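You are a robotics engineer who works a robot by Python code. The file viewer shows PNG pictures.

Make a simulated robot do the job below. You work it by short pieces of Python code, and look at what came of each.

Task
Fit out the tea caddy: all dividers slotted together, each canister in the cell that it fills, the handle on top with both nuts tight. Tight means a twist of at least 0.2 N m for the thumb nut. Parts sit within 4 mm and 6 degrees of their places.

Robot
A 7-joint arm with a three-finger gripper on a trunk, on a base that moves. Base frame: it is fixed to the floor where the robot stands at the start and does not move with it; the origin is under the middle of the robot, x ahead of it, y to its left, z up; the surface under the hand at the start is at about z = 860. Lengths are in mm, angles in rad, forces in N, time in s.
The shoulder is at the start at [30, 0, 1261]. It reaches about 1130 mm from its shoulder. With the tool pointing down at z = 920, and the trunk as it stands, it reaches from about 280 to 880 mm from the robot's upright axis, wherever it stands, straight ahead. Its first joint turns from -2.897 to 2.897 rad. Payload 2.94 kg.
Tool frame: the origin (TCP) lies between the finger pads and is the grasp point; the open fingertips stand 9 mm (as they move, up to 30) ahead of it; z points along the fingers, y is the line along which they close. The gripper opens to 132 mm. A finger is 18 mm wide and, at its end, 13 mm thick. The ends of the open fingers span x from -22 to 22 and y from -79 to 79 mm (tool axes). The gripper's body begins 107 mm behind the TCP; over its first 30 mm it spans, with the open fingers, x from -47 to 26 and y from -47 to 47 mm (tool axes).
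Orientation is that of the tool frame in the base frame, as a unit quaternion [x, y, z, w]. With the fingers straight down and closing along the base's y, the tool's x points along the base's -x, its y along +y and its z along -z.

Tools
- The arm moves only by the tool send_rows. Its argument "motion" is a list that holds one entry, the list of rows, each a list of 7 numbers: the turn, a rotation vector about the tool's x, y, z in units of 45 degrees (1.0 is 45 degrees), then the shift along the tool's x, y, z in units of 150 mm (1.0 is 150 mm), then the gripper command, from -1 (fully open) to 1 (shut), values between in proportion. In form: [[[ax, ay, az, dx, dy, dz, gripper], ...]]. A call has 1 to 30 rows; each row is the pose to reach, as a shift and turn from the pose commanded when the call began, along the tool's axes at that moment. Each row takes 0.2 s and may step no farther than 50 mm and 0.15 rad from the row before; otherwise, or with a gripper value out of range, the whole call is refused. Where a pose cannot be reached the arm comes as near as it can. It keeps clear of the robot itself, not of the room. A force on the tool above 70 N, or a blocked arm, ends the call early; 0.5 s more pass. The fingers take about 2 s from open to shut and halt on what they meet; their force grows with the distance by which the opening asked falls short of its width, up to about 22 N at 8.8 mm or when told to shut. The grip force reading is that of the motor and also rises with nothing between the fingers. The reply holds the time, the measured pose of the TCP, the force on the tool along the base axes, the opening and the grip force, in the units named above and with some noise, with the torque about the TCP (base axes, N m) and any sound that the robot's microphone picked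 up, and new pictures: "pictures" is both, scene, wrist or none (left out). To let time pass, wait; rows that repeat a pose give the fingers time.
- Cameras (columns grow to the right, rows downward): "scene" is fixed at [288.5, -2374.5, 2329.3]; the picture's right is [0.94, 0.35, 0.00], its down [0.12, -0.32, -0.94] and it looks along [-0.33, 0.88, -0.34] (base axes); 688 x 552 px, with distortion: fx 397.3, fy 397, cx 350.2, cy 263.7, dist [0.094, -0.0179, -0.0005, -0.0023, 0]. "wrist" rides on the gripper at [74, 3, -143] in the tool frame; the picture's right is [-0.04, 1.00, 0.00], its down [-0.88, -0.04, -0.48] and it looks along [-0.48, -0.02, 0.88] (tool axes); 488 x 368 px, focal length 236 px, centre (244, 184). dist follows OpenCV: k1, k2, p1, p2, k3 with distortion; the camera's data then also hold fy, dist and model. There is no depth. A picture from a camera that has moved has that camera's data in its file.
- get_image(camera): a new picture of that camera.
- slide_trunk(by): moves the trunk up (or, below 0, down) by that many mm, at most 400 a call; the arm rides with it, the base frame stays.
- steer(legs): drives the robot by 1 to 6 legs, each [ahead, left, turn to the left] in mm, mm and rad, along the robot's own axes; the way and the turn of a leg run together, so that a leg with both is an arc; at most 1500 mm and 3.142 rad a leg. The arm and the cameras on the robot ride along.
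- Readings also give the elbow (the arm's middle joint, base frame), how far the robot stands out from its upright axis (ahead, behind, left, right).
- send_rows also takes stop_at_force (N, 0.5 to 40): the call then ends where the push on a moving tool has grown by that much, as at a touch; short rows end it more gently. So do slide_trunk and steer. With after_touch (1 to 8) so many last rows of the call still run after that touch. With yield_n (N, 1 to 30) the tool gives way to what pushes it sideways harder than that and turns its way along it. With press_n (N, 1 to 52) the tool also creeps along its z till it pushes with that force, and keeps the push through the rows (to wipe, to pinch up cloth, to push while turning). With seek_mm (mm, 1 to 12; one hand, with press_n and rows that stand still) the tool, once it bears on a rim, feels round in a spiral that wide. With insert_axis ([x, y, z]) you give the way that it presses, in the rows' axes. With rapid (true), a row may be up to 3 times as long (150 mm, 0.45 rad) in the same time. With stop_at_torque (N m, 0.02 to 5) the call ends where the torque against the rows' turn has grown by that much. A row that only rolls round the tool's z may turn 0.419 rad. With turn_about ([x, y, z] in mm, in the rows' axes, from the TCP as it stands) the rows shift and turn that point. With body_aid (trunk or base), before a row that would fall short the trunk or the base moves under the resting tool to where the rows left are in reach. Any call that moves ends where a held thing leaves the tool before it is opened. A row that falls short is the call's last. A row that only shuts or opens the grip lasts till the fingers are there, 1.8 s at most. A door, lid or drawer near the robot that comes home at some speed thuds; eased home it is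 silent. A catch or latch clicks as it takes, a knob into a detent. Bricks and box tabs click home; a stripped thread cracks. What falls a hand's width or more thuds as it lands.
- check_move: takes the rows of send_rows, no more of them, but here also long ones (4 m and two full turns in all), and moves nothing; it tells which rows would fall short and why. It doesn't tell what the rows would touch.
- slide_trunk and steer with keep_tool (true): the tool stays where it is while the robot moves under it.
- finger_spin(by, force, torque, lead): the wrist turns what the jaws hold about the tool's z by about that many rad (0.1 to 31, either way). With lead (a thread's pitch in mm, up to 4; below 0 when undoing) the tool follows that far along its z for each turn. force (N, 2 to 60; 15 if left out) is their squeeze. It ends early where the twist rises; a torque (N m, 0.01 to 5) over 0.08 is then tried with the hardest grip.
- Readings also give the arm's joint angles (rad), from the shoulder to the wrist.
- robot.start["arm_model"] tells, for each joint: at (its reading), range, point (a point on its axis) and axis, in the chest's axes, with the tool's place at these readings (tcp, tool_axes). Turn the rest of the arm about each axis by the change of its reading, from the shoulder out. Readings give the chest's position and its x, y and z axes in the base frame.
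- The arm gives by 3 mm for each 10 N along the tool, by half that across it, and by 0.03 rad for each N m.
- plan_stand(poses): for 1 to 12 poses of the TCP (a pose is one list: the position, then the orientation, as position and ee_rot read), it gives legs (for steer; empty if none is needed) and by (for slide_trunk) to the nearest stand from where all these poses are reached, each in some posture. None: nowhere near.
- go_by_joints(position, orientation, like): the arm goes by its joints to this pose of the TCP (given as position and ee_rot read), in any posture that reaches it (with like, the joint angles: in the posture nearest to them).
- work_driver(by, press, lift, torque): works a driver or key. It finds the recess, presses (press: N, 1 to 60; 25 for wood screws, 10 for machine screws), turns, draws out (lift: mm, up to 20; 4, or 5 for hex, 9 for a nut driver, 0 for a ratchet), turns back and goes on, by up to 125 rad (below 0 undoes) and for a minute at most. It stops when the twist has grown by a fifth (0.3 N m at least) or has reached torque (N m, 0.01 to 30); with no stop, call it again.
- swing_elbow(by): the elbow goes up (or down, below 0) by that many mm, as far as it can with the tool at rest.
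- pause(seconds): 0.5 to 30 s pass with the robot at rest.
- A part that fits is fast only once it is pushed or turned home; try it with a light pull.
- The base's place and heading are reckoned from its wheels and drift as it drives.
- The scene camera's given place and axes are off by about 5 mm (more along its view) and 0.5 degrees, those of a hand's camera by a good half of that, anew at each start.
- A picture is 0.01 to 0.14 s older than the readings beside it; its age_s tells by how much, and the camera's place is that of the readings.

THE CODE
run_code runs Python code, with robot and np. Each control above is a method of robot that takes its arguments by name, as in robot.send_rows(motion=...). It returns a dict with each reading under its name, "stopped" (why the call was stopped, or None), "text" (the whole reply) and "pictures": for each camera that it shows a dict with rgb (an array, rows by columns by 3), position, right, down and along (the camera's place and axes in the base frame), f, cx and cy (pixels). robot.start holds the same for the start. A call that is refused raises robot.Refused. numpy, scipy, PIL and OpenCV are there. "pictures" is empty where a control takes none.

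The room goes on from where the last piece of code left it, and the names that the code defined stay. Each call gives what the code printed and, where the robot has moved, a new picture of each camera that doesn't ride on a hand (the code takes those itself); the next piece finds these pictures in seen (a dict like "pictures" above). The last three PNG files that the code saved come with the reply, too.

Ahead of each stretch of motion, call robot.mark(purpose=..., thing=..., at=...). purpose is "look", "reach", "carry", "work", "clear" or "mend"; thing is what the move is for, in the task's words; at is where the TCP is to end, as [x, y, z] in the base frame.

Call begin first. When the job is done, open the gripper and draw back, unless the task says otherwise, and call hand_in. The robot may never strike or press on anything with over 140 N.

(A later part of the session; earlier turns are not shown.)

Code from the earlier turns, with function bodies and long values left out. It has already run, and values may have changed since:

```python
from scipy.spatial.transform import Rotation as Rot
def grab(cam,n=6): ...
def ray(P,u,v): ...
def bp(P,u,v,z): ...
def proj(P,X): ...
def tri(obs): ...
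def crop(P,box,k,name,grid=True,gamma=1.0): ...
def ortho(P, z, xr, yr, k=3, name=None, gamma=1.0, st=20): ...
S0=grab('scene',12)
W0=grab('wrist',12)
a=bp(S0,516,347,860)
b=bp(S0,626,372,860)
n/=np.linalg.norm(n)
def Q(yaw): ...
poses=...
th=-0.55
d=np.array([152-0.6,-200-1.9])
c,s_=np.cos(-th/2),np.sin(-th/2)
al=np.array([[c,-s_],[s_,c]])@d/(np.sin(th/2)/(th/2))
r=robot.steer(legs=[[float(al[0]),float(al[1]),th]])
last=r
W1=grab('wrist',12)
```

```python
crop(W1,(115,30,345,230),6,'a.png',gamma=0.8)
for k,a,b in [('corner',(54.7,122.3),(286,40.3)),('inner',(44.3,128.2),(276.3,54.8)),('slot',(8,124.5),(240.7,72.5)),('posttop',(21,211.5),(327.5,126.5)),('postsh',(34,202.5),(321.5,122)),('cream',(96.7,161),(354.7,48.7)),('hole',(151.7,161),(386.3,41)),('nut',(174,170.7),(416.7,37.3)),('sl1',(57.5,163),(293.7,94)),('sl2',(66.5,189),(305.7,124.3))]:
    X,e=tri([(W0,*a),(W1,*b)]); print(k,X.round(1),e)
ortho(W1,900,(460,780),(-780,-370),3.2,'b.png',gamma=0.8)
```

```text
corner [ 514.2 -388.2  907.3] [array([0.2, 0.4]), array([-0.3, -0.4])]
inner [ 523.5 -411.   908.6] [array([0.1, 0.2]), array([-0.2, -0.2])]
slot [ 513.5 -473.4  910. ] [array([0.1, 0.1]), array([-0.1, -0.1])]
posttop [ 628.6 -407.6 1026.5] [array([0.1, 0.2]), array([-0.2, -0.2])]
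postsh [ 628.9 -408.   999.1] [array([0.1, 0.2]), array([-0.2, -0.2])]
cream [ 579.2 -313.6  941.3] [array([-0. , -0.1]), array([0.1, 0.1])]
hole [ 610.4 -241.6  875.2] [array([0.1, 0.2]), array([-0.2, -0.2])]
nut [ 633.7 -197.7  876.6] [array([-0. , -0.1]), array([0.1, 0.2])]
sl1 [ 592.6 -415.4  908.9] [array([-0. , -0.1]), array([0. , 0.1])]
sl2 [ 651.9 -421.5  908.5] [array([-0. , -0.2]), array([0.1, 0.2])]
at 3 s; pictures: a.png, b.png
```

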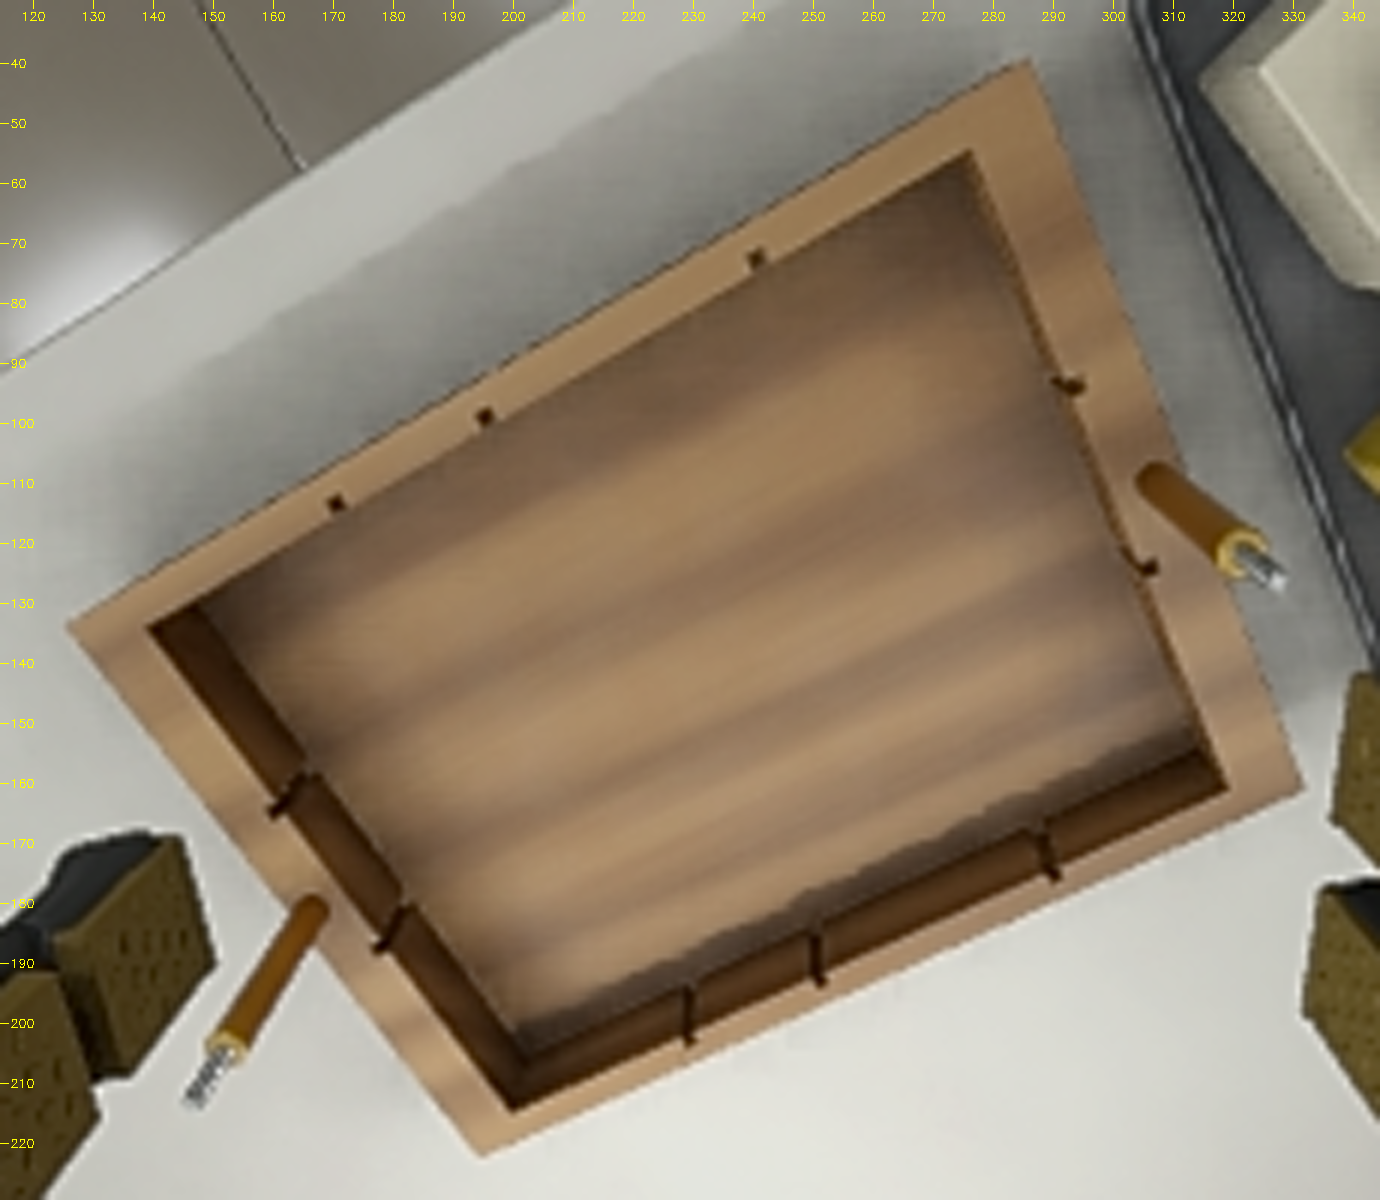

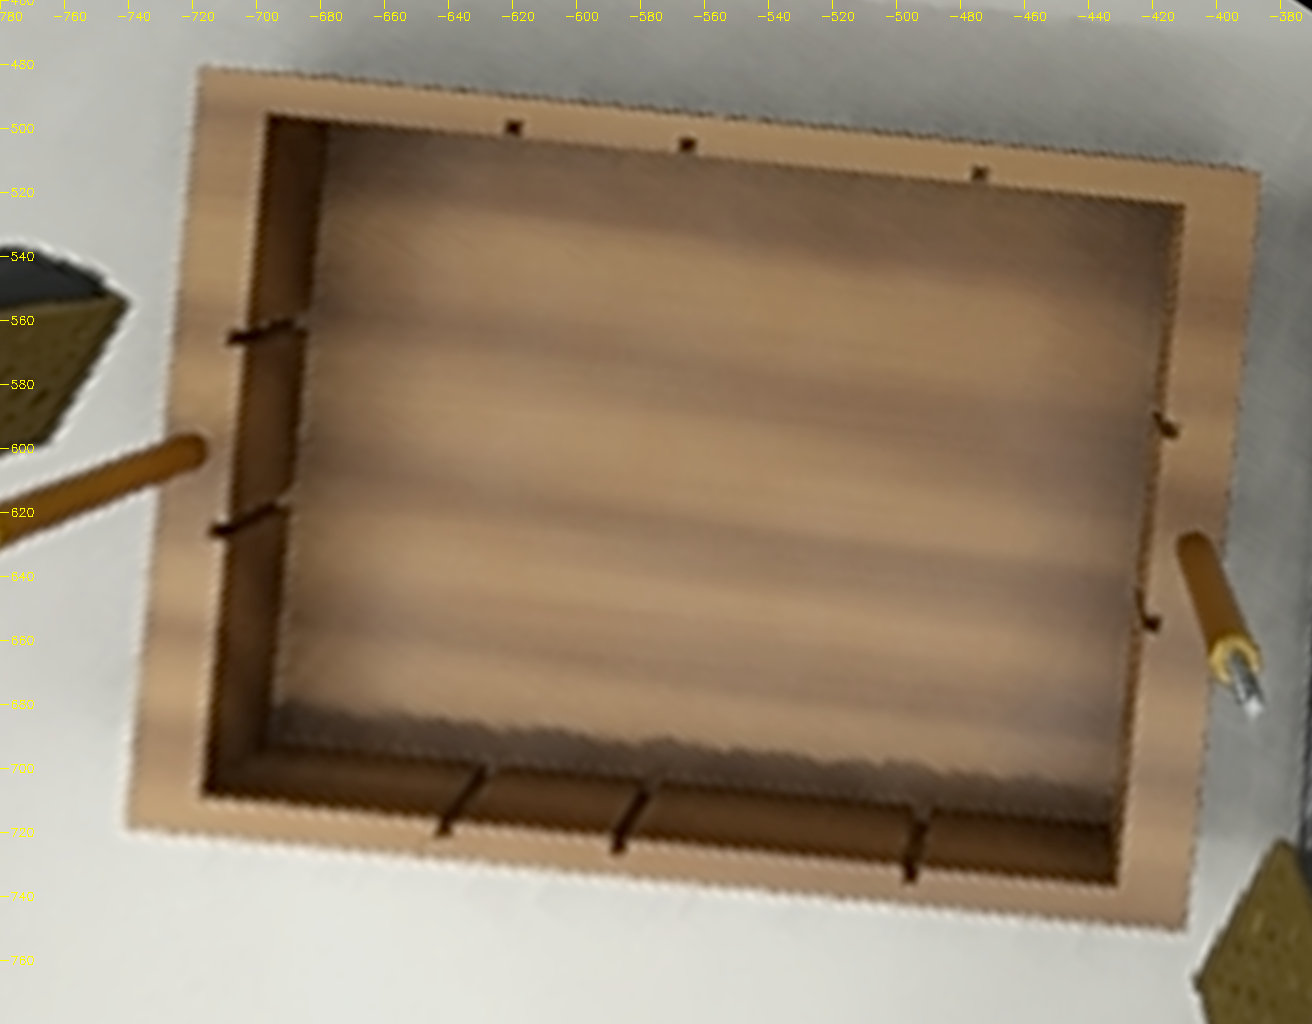

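```python
print({k:v for k,v in last.items() if k not in('pictures','text')})
g=robot.get_image(camera='wrist'); print(g.keys())
for i in range(6):
    p=robot.get_image(camera='wrist')['pictures']['wrist']; print(p['position'],p['right'],p['along'])
def camT(P):
    R=np.stack([P['right'],P['down'],P['along']],1); return Rot.from_matrix(R).as_matrix(),np.array(P['position'])
for P,r in ((W0,robot.start),(W1,last)):
    Rc,pc=camT(P); Rt=Rot.from_quat(r['ee_rot']).as_matrix()
    print(Rt.T@(pc-r['position']),'\n',(Rt.T@Rc).T.round(4))
ortho(W0,900,(900,1030),(-300,50),4,'a.png',gamma=0.7)
ortho(W1,925,(500,1000),(-400,-50),2.5,'b.png',gamma=0.7)
```

```text
{'stopped': None, 'clock': 2.7, 'position': [560.3, -494.5, 1198.6], 'ee_rot': [0.267, 0.964, -0.001, -0.002], 'ft_force': [-0.2, -1.4, 0.3], 'ft_torque': [0.02, -0.01, -0.02], 'gripper_width': 131.9, 'grasp_force': 0.2, 'joint angles': [0.086, -0.012, 0.339, 1.883, -0.002, 0.932, -0.086], 'elbow': [265.7, -286.9, 1684.7], 'trunk travel left (down, up)': [-325.0, 215.0], 'robot x, y, heading': [152.7, -205.3, -0.536], 'stands out': [552.0, 298.0, 273.0, 270.0], 'chest position': [158.4, -208.2, 1260.8], 'chest axes': [[0.858, -0.5137, -0.0039], [0.5137, 0.858, -0.0004], [0.0035, -0.0017, 1.0]]}
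dict_keys(['stopped', 'text', 'taken', 'pictures'])
[ 498.9 -455.4 1343.8] [ 0.5509  0.8346 -0.003 ] [ 0.3932 -0.2628 -0.8811]
[ 498.9 -455.4 1343.8] [ 0.5509  0.8346 -0.003 ] [ 0.3932 -0.2628 -0.8811]
[ 498.9 -455.4 1343.8] [ 0.5509  0.8346 -0.003 ] [ 0.3932 -0.2628 -0.8811]
[ 498.9 -455.4 1343.8] [ 0.5509  0.8346 -0.003 ] [ 0.3932 -0.2628 -0.8811]
[ 498.9 -455.4 1343.8] [ 0.5509  0.8346 -0.003 ] [ 0.3932 -0.2628 -0.8811]
[ 498.9 -455.4 1343.8] [ 0.5509  0.8346 -0.003 ] [ 0.3932 -0.2628 -0.8811]
[  73.48525331    3.3        -142.55331475] 
 [[-4.250e-02  9.991e-01 -2.000e-04]
 [-8.793e-01 -3.740e-02 -4.748e-01]
 [-4.744e-01 -2.000e-02  8.801e-01]]
[  73.2484814     1.50528288 -144.96276797] 
 [[-4.300e-02  9.991e-01 -1.000e-04]
 [-8.788e-01 -3.790e-02 -4.757e-01]
 [-4.753e-01 -2.040e-02  8.796e-01]]
at 3 s; pictures: a.png, b.png
```

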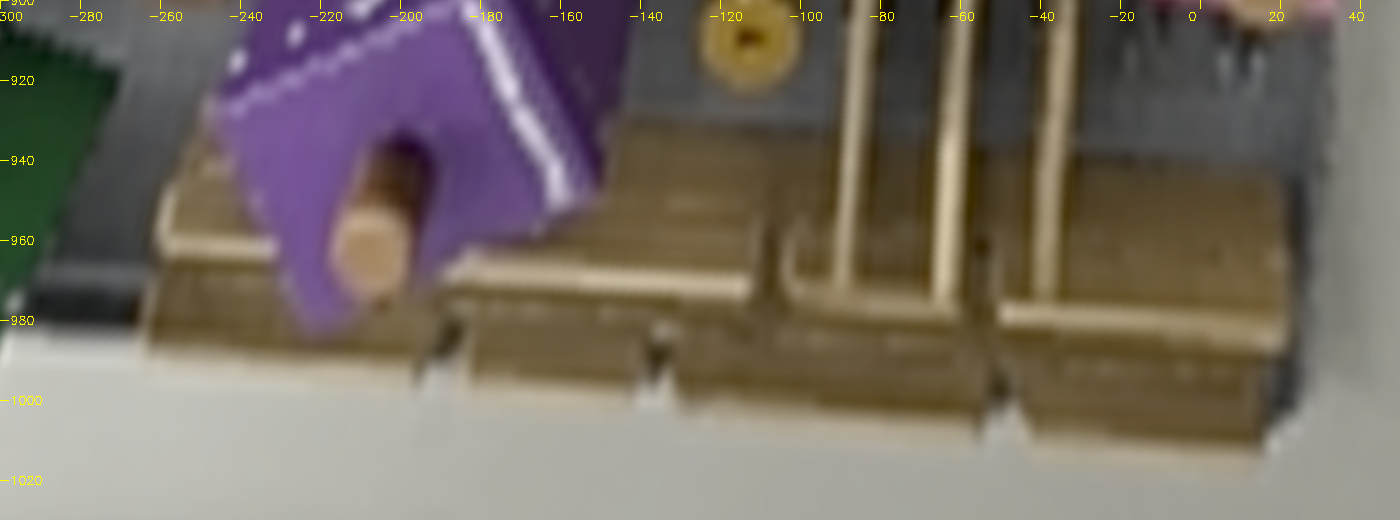

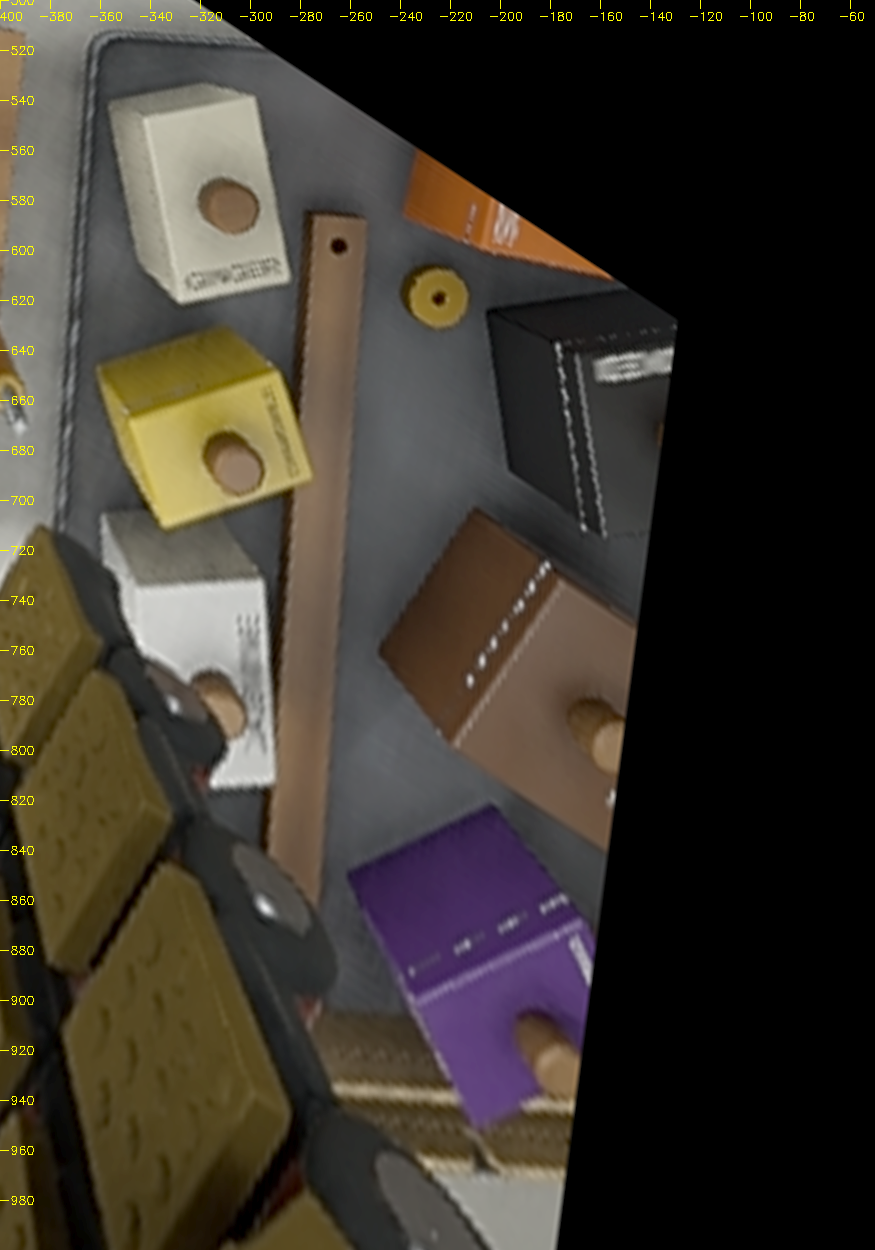

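```python
HE_t=np.array([73.5,3.2,-142.7])
Rc,pc=camT(W0); HE_R=Rot.from_quat(robot.start['ee_rot']).as_matrix().T@Rc
def tcp_of(P):
    Rc,pc=camT(P); Rt=Rc@HE_R.T; return pc-Rt@HE_t,Rot.from_matrix(Rt)
def now():
    return tcp_of(robot.get_image(camera='wrist')['pictures']['wrist'])
def yaw_of(R):
    x=R.as_matrix()[:,0]; return np.arctan2(-x[1],-x[0])
def G(w): return float(np.clip(1-2*w/132.,-1,1))
state={'g':-1.0}
helog=[]; views={'W0':W0,'W1':W1}
def make_rows(wps,step=42,astep=0.135,blend=25,start=None,ease=True):
    """wps: list of (pos, yaw or Rot, grip or None)"""
    p0,R0=start if start else now()
    Ps=[p0];Rs=[R0];Gs=[state['g']]
    for w in wps:
        Ps.append(np.array(w[0],float)); Rs.append(w[1] if isinstance(w[1],Rot) else Q(w[1])); Gs.append(Gs[-1] if len(w)<3 or w[2] is None else w[2])
    # rotation vectors from R0, kept continuous
    rv=[np.zeros(3)]
    for i in range(1,len(Rs)):
        v=(R0.inv()*Rs[i]).as_rotvec(); n=np.linalg.norm(v)
        if n>1:
            v2=v*(n-2*np.pi)/n
            if np.linalg.norm(v2-rv[-1])<np.linalg.norm(v-rv[-1]): v=v2
        rv.append(v)
    K=np.array([np.r_[rv[i],Ps[i],Gs[i]] for i in range(len(Ps))])
    dense=[K[0]]
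    for i in range(1,len(K)):
        a,b=K[i-1],K[i]
        L=np.linalg.norm(b[3:6]-a[3:6])
        f0=min(.45,blend/max(L,1e-6)) if i>1 else 0
        f1=min(.45,blend/max(L,1e-6)) if i<len(K)-1 else 0
        for t in np.linspace(f0,1-f1,30): dense.append(a+(b-a)*t)
        if i<len(K)-1:
            c=K[i+1]; L2=np.linalg.norm(c[3:6]-b[3:6]); f2=min(.45,blend/max(L2,1e-6))
            A=a+(b-a)*(1-f1); C=b+(c-b)*f2
            for t in np.linspace(0,1,15)[1:-1]: dense.append((1-t)**2*A+2*t*(1-t)*b+t*t*C)
    D=np.array(dense); dd=np.diff(D,axis=0)
    cost=np.maximum(np.linalg.norm(dd[:,3:6],axis=1)/step,np.linalg.norm(dd[:,:3],axis=1)/astep)+1e-9
    s=np.r_[0,np.cumsum(cost)]; T=s[-1]
    if ease and T>1.2:
        n=int(np.ceil(T+1.0)); wt=np.ones(n); wt[0]=0.6; wt[-1]=0.4
    else: n=max(1,int(np.ceil(T))); wt=np.ones(n)
    ss=np.cumsum(wt)/wt.sum()*T
    Z=np.stack([np.interp(ss,s,D[:,j]) for j in range(7)],1)
    rows=[list(map(float,np.r_[z[:3]/(np.pi/4),R0.inv().apply(z[3:6]-p0)/150,np.clip(z[6],-1,1)])) for z in Z]
    return rows
def brief(r):
    p,R=now(); zz=R.as_matrix()[:,2]
    print('t',r['clock'],'tcp',p.round(1),'yaw %.4f'%yaw_of(R),'z-axis',zz[:2].round(4),'F',r['ft_force'],'T',r['ft_torque'],'w',r['gripper_width'],'gf',r['grasp_force'],'stopped',r['stopped'])
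    ex=[l for l in r['text'].split('\n') if not l.split(':')[0] in ('clock','position','ee_rot','ft_force','ft_torque','gripper_width','grasp_force','joint angles','elbow','trunk travel left (down, up)','robot x, y, heading','stands out','chest position','chest axes')]
    if ex: print('   ',ex)
def send(rows,**kw):
    global last
    r=robot.send_rows(motion=[rows],**kw); last=r; state['g']=rows[-1][6]
    P=robot.get_image(camera='wrist')['pictures']['wrist']; helog.append((r['position'],r['ee_rot'],camT(P)))
    brief(r); return r
def move(wps,step=42,astep=0.135,blend=25,hold=0,**kw):
    rows=make_rows(wps,step,astep,blend)
    rows+= [rows[-1]]*hold
    assert len(rows)<=30,len(rows)
    return send(rows,**kw)
def snap(name,n=8):
    views[name]=grab('wrist',n); return views[name]
robot.mark(purpose='reach',thing='long divider',at=[740,-250,1090])
r=move([([740,-250,1090],0.3)])
print(r['joint angles'],r['elbow'])
W2=snap('W2'); crop(W2,(0,0,488,368),3,'a.png',gamma=0.8)
```

```text
t 5.1 tcp [ 738.8 -246.3 1087.5] yaw 0.2979 z-axis [-0.0003  0.0001] F [0.1, -0.3, 0.0] T [0.04, 0.03, 0.01] w 131.9 gf 0.1 stopped None
    ["joints allow a turn about the tool's z of: [3.316, -2.618]"]
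[-0.492, 0.276, 0.408, 1.674, 0.002, 0.778, -0.349] [415.5, -231.4, 1624.9]
at 5 s; pictures: scene, a.png
```

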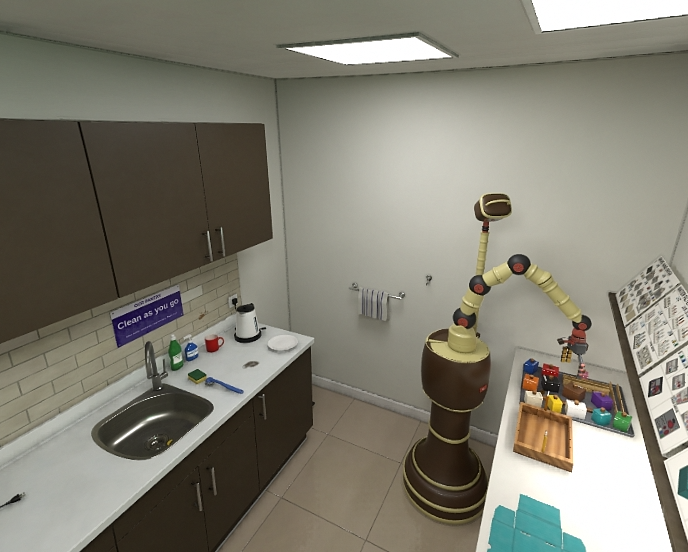

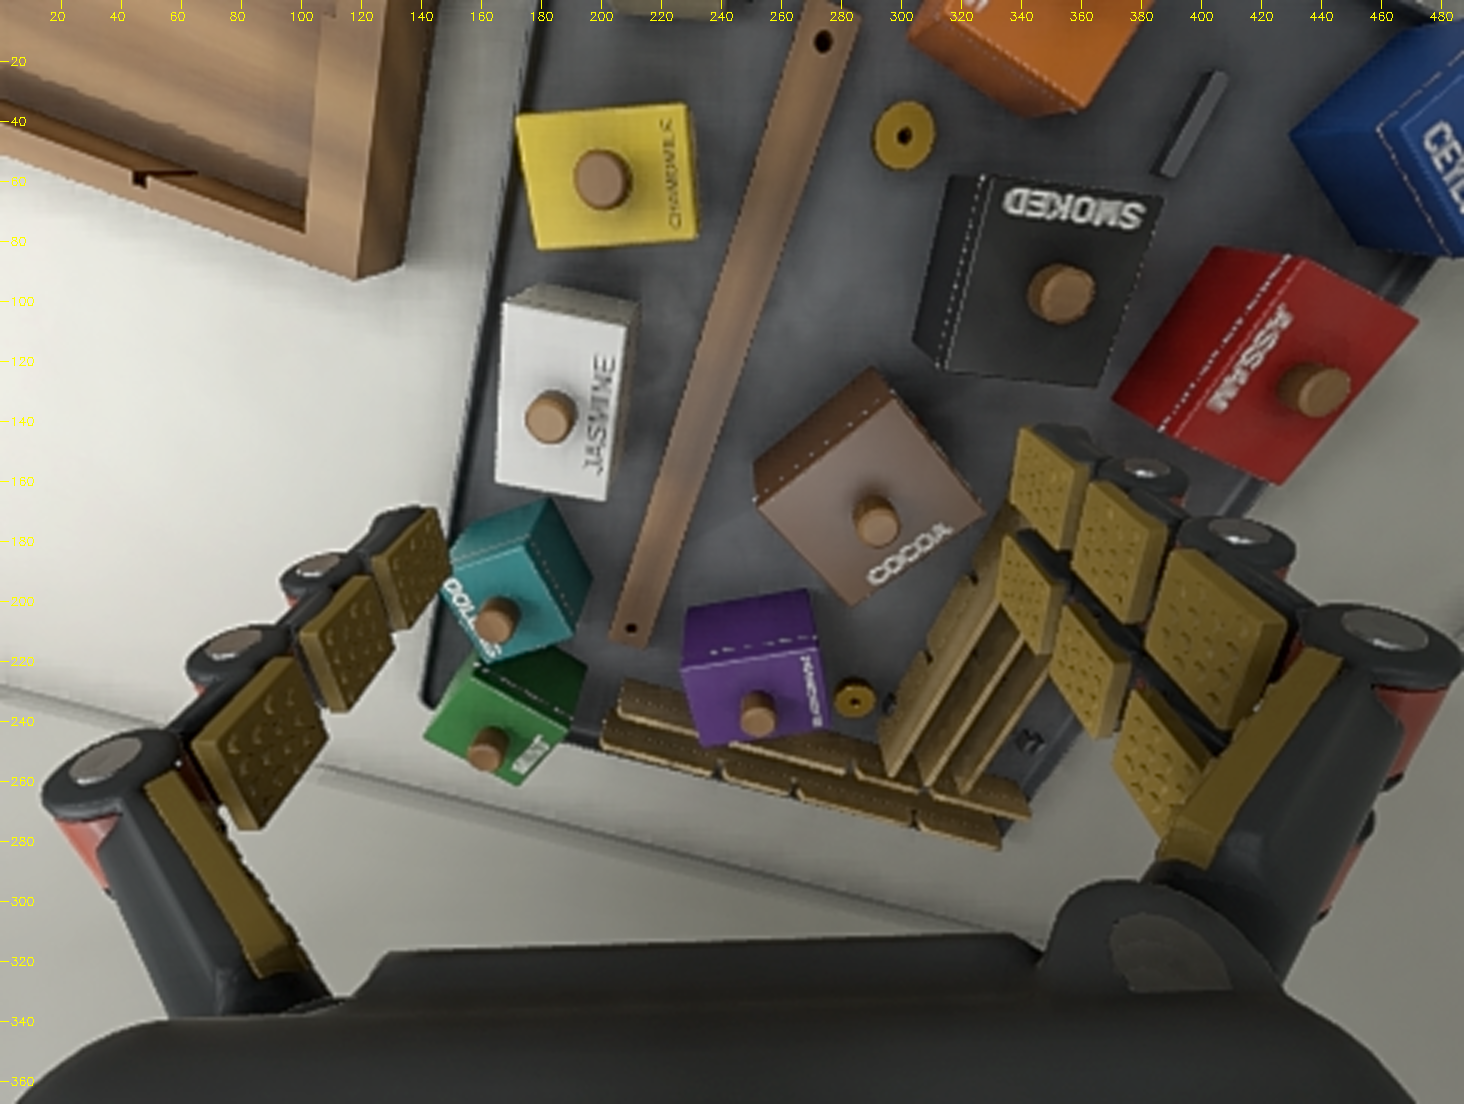

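```python
robot.mark(purpose='reach',thing='long divider',at=[870,-140,1000])
r=move([([820,-185,1020],1.0),([870,-140,1000],1.465)])
print(r['joint angles'],r['elbow'])
W3=snap('W3'); crop(W3,(0,0,488,368),3,'a.png',gamma=0.8)
```

```text
t 8.4 tcp [ 868.4 -141.5 1004.4] yaw 1.4691 z-axis [0.0009 0.0055] F [-0.5, 0.0, 0.2] T [0.02, -0.02, 0.01] w 131.9 gf 0.0 stopped None
    ["joints allow a turn about the tool's z of: [4.363, -1.571]"]
[-0.653, 0.665, 0.347, 1.285, 0.005, 0.836, -1.361] [525.4, -181.6, 1518.3]
at 8 s; pictures: scene, a.png
```

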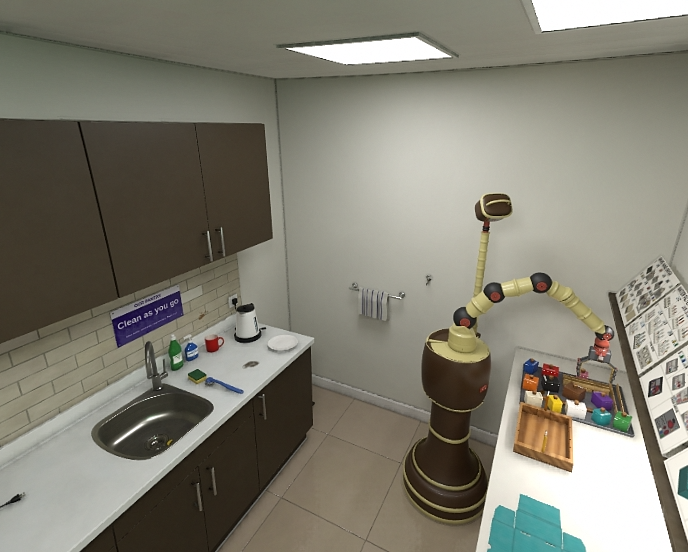

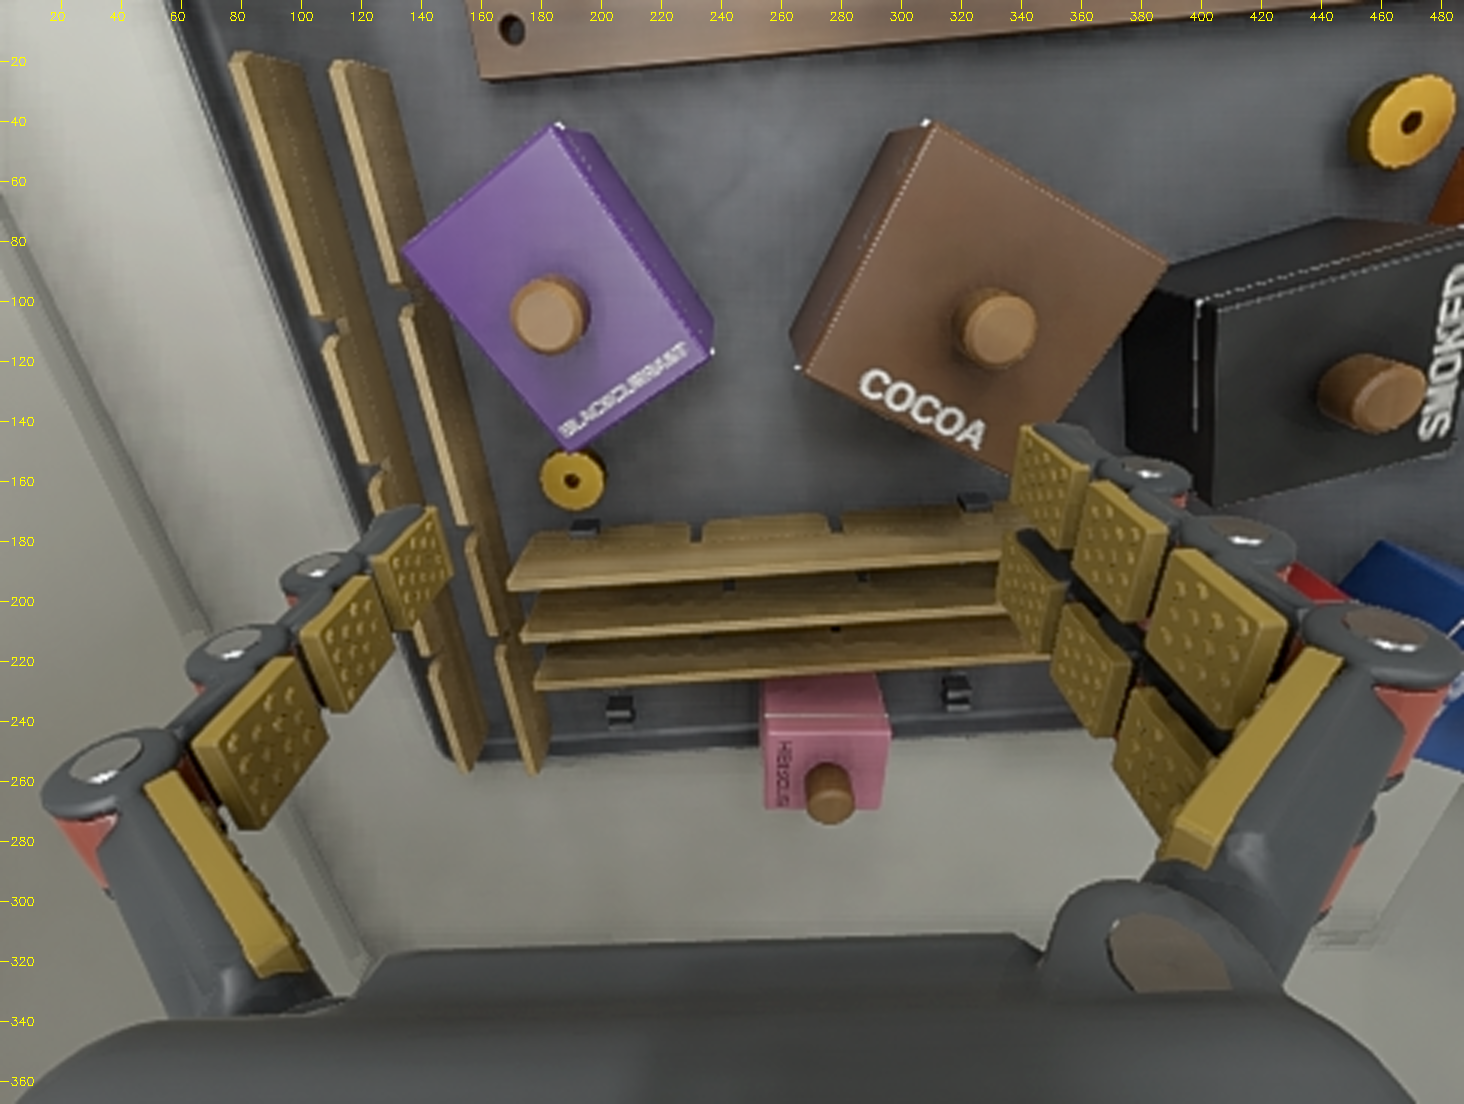

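```python
for k,o in [('purple knob',[(W2,252.5,238.5),(W3,181,105.5)]),('brown knob',[(W2,292.5,175),(W3,333,109.7)]),('nut2',[(W2,284.7,233),(W3,190.3,160)]),('nut1',[(W2,301.3,45),(W3,470.3,40.3),(W1,416.7,37.3)]),('hole2',[(W2,210.3,209.3),(W3,170.7,9.7)]),('brown c',[(W2,251.7,167),(W3,311,40.5)]),('brown c2',[(W2,297.7,131),(W3,388.7,87.5)]),('yel knob',[(W2,200.3,60),(W1,378.5,107)])]:
    X,e=tri(o); print(k,X.round(1),e)
ortho(W2,923,(540,1020),(-400,80),2.8,'a.png',gamma=0.7)
ortho(W0,923,(500,1020),(-400,80),2.6,'b.png',gamma=0.7)
crop(W3,(150,155,370,245),7,'c.png',gamma=0.7)
```

```text
purple knob [ 917.9 -184.7  931.9] [array([0.1, 0. ]), array([-0.1, -0.2])]
brown knob [ 788.6 -164.2  940.2] [array([0.3, 0.1]), array([-0.1, -0.4])]
nut2 [ 942.2 -109.6  868.1] [array([0.4, 0.1]), array([-0.2, -0.6])]
nut1 [ 634.8 -195.8  873.5] [array([ 0.3, -0.8]), array([-0.6, -0.2]), array([0.3, 0.2])]
hole2 [ 920.7 -262.2  872.3] [array([ 0., -0.]), array([-0. , -0.1])]
brown c [ 800.9 -217.9  917. ] [array([0.3, 0. ]), array([-0.1, -0.5])]
brown c2 [ 733.6 -172.4  920.3] [array([0.8, 0.2]), array([-0.2, -1.3])]
yel knob [ 682.4 -310.2  937. ] [array([ 0.3, -0.3]), array([-0.1,  0.3])]
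at 8 s; pictures: a.png, b.png, c.png
```

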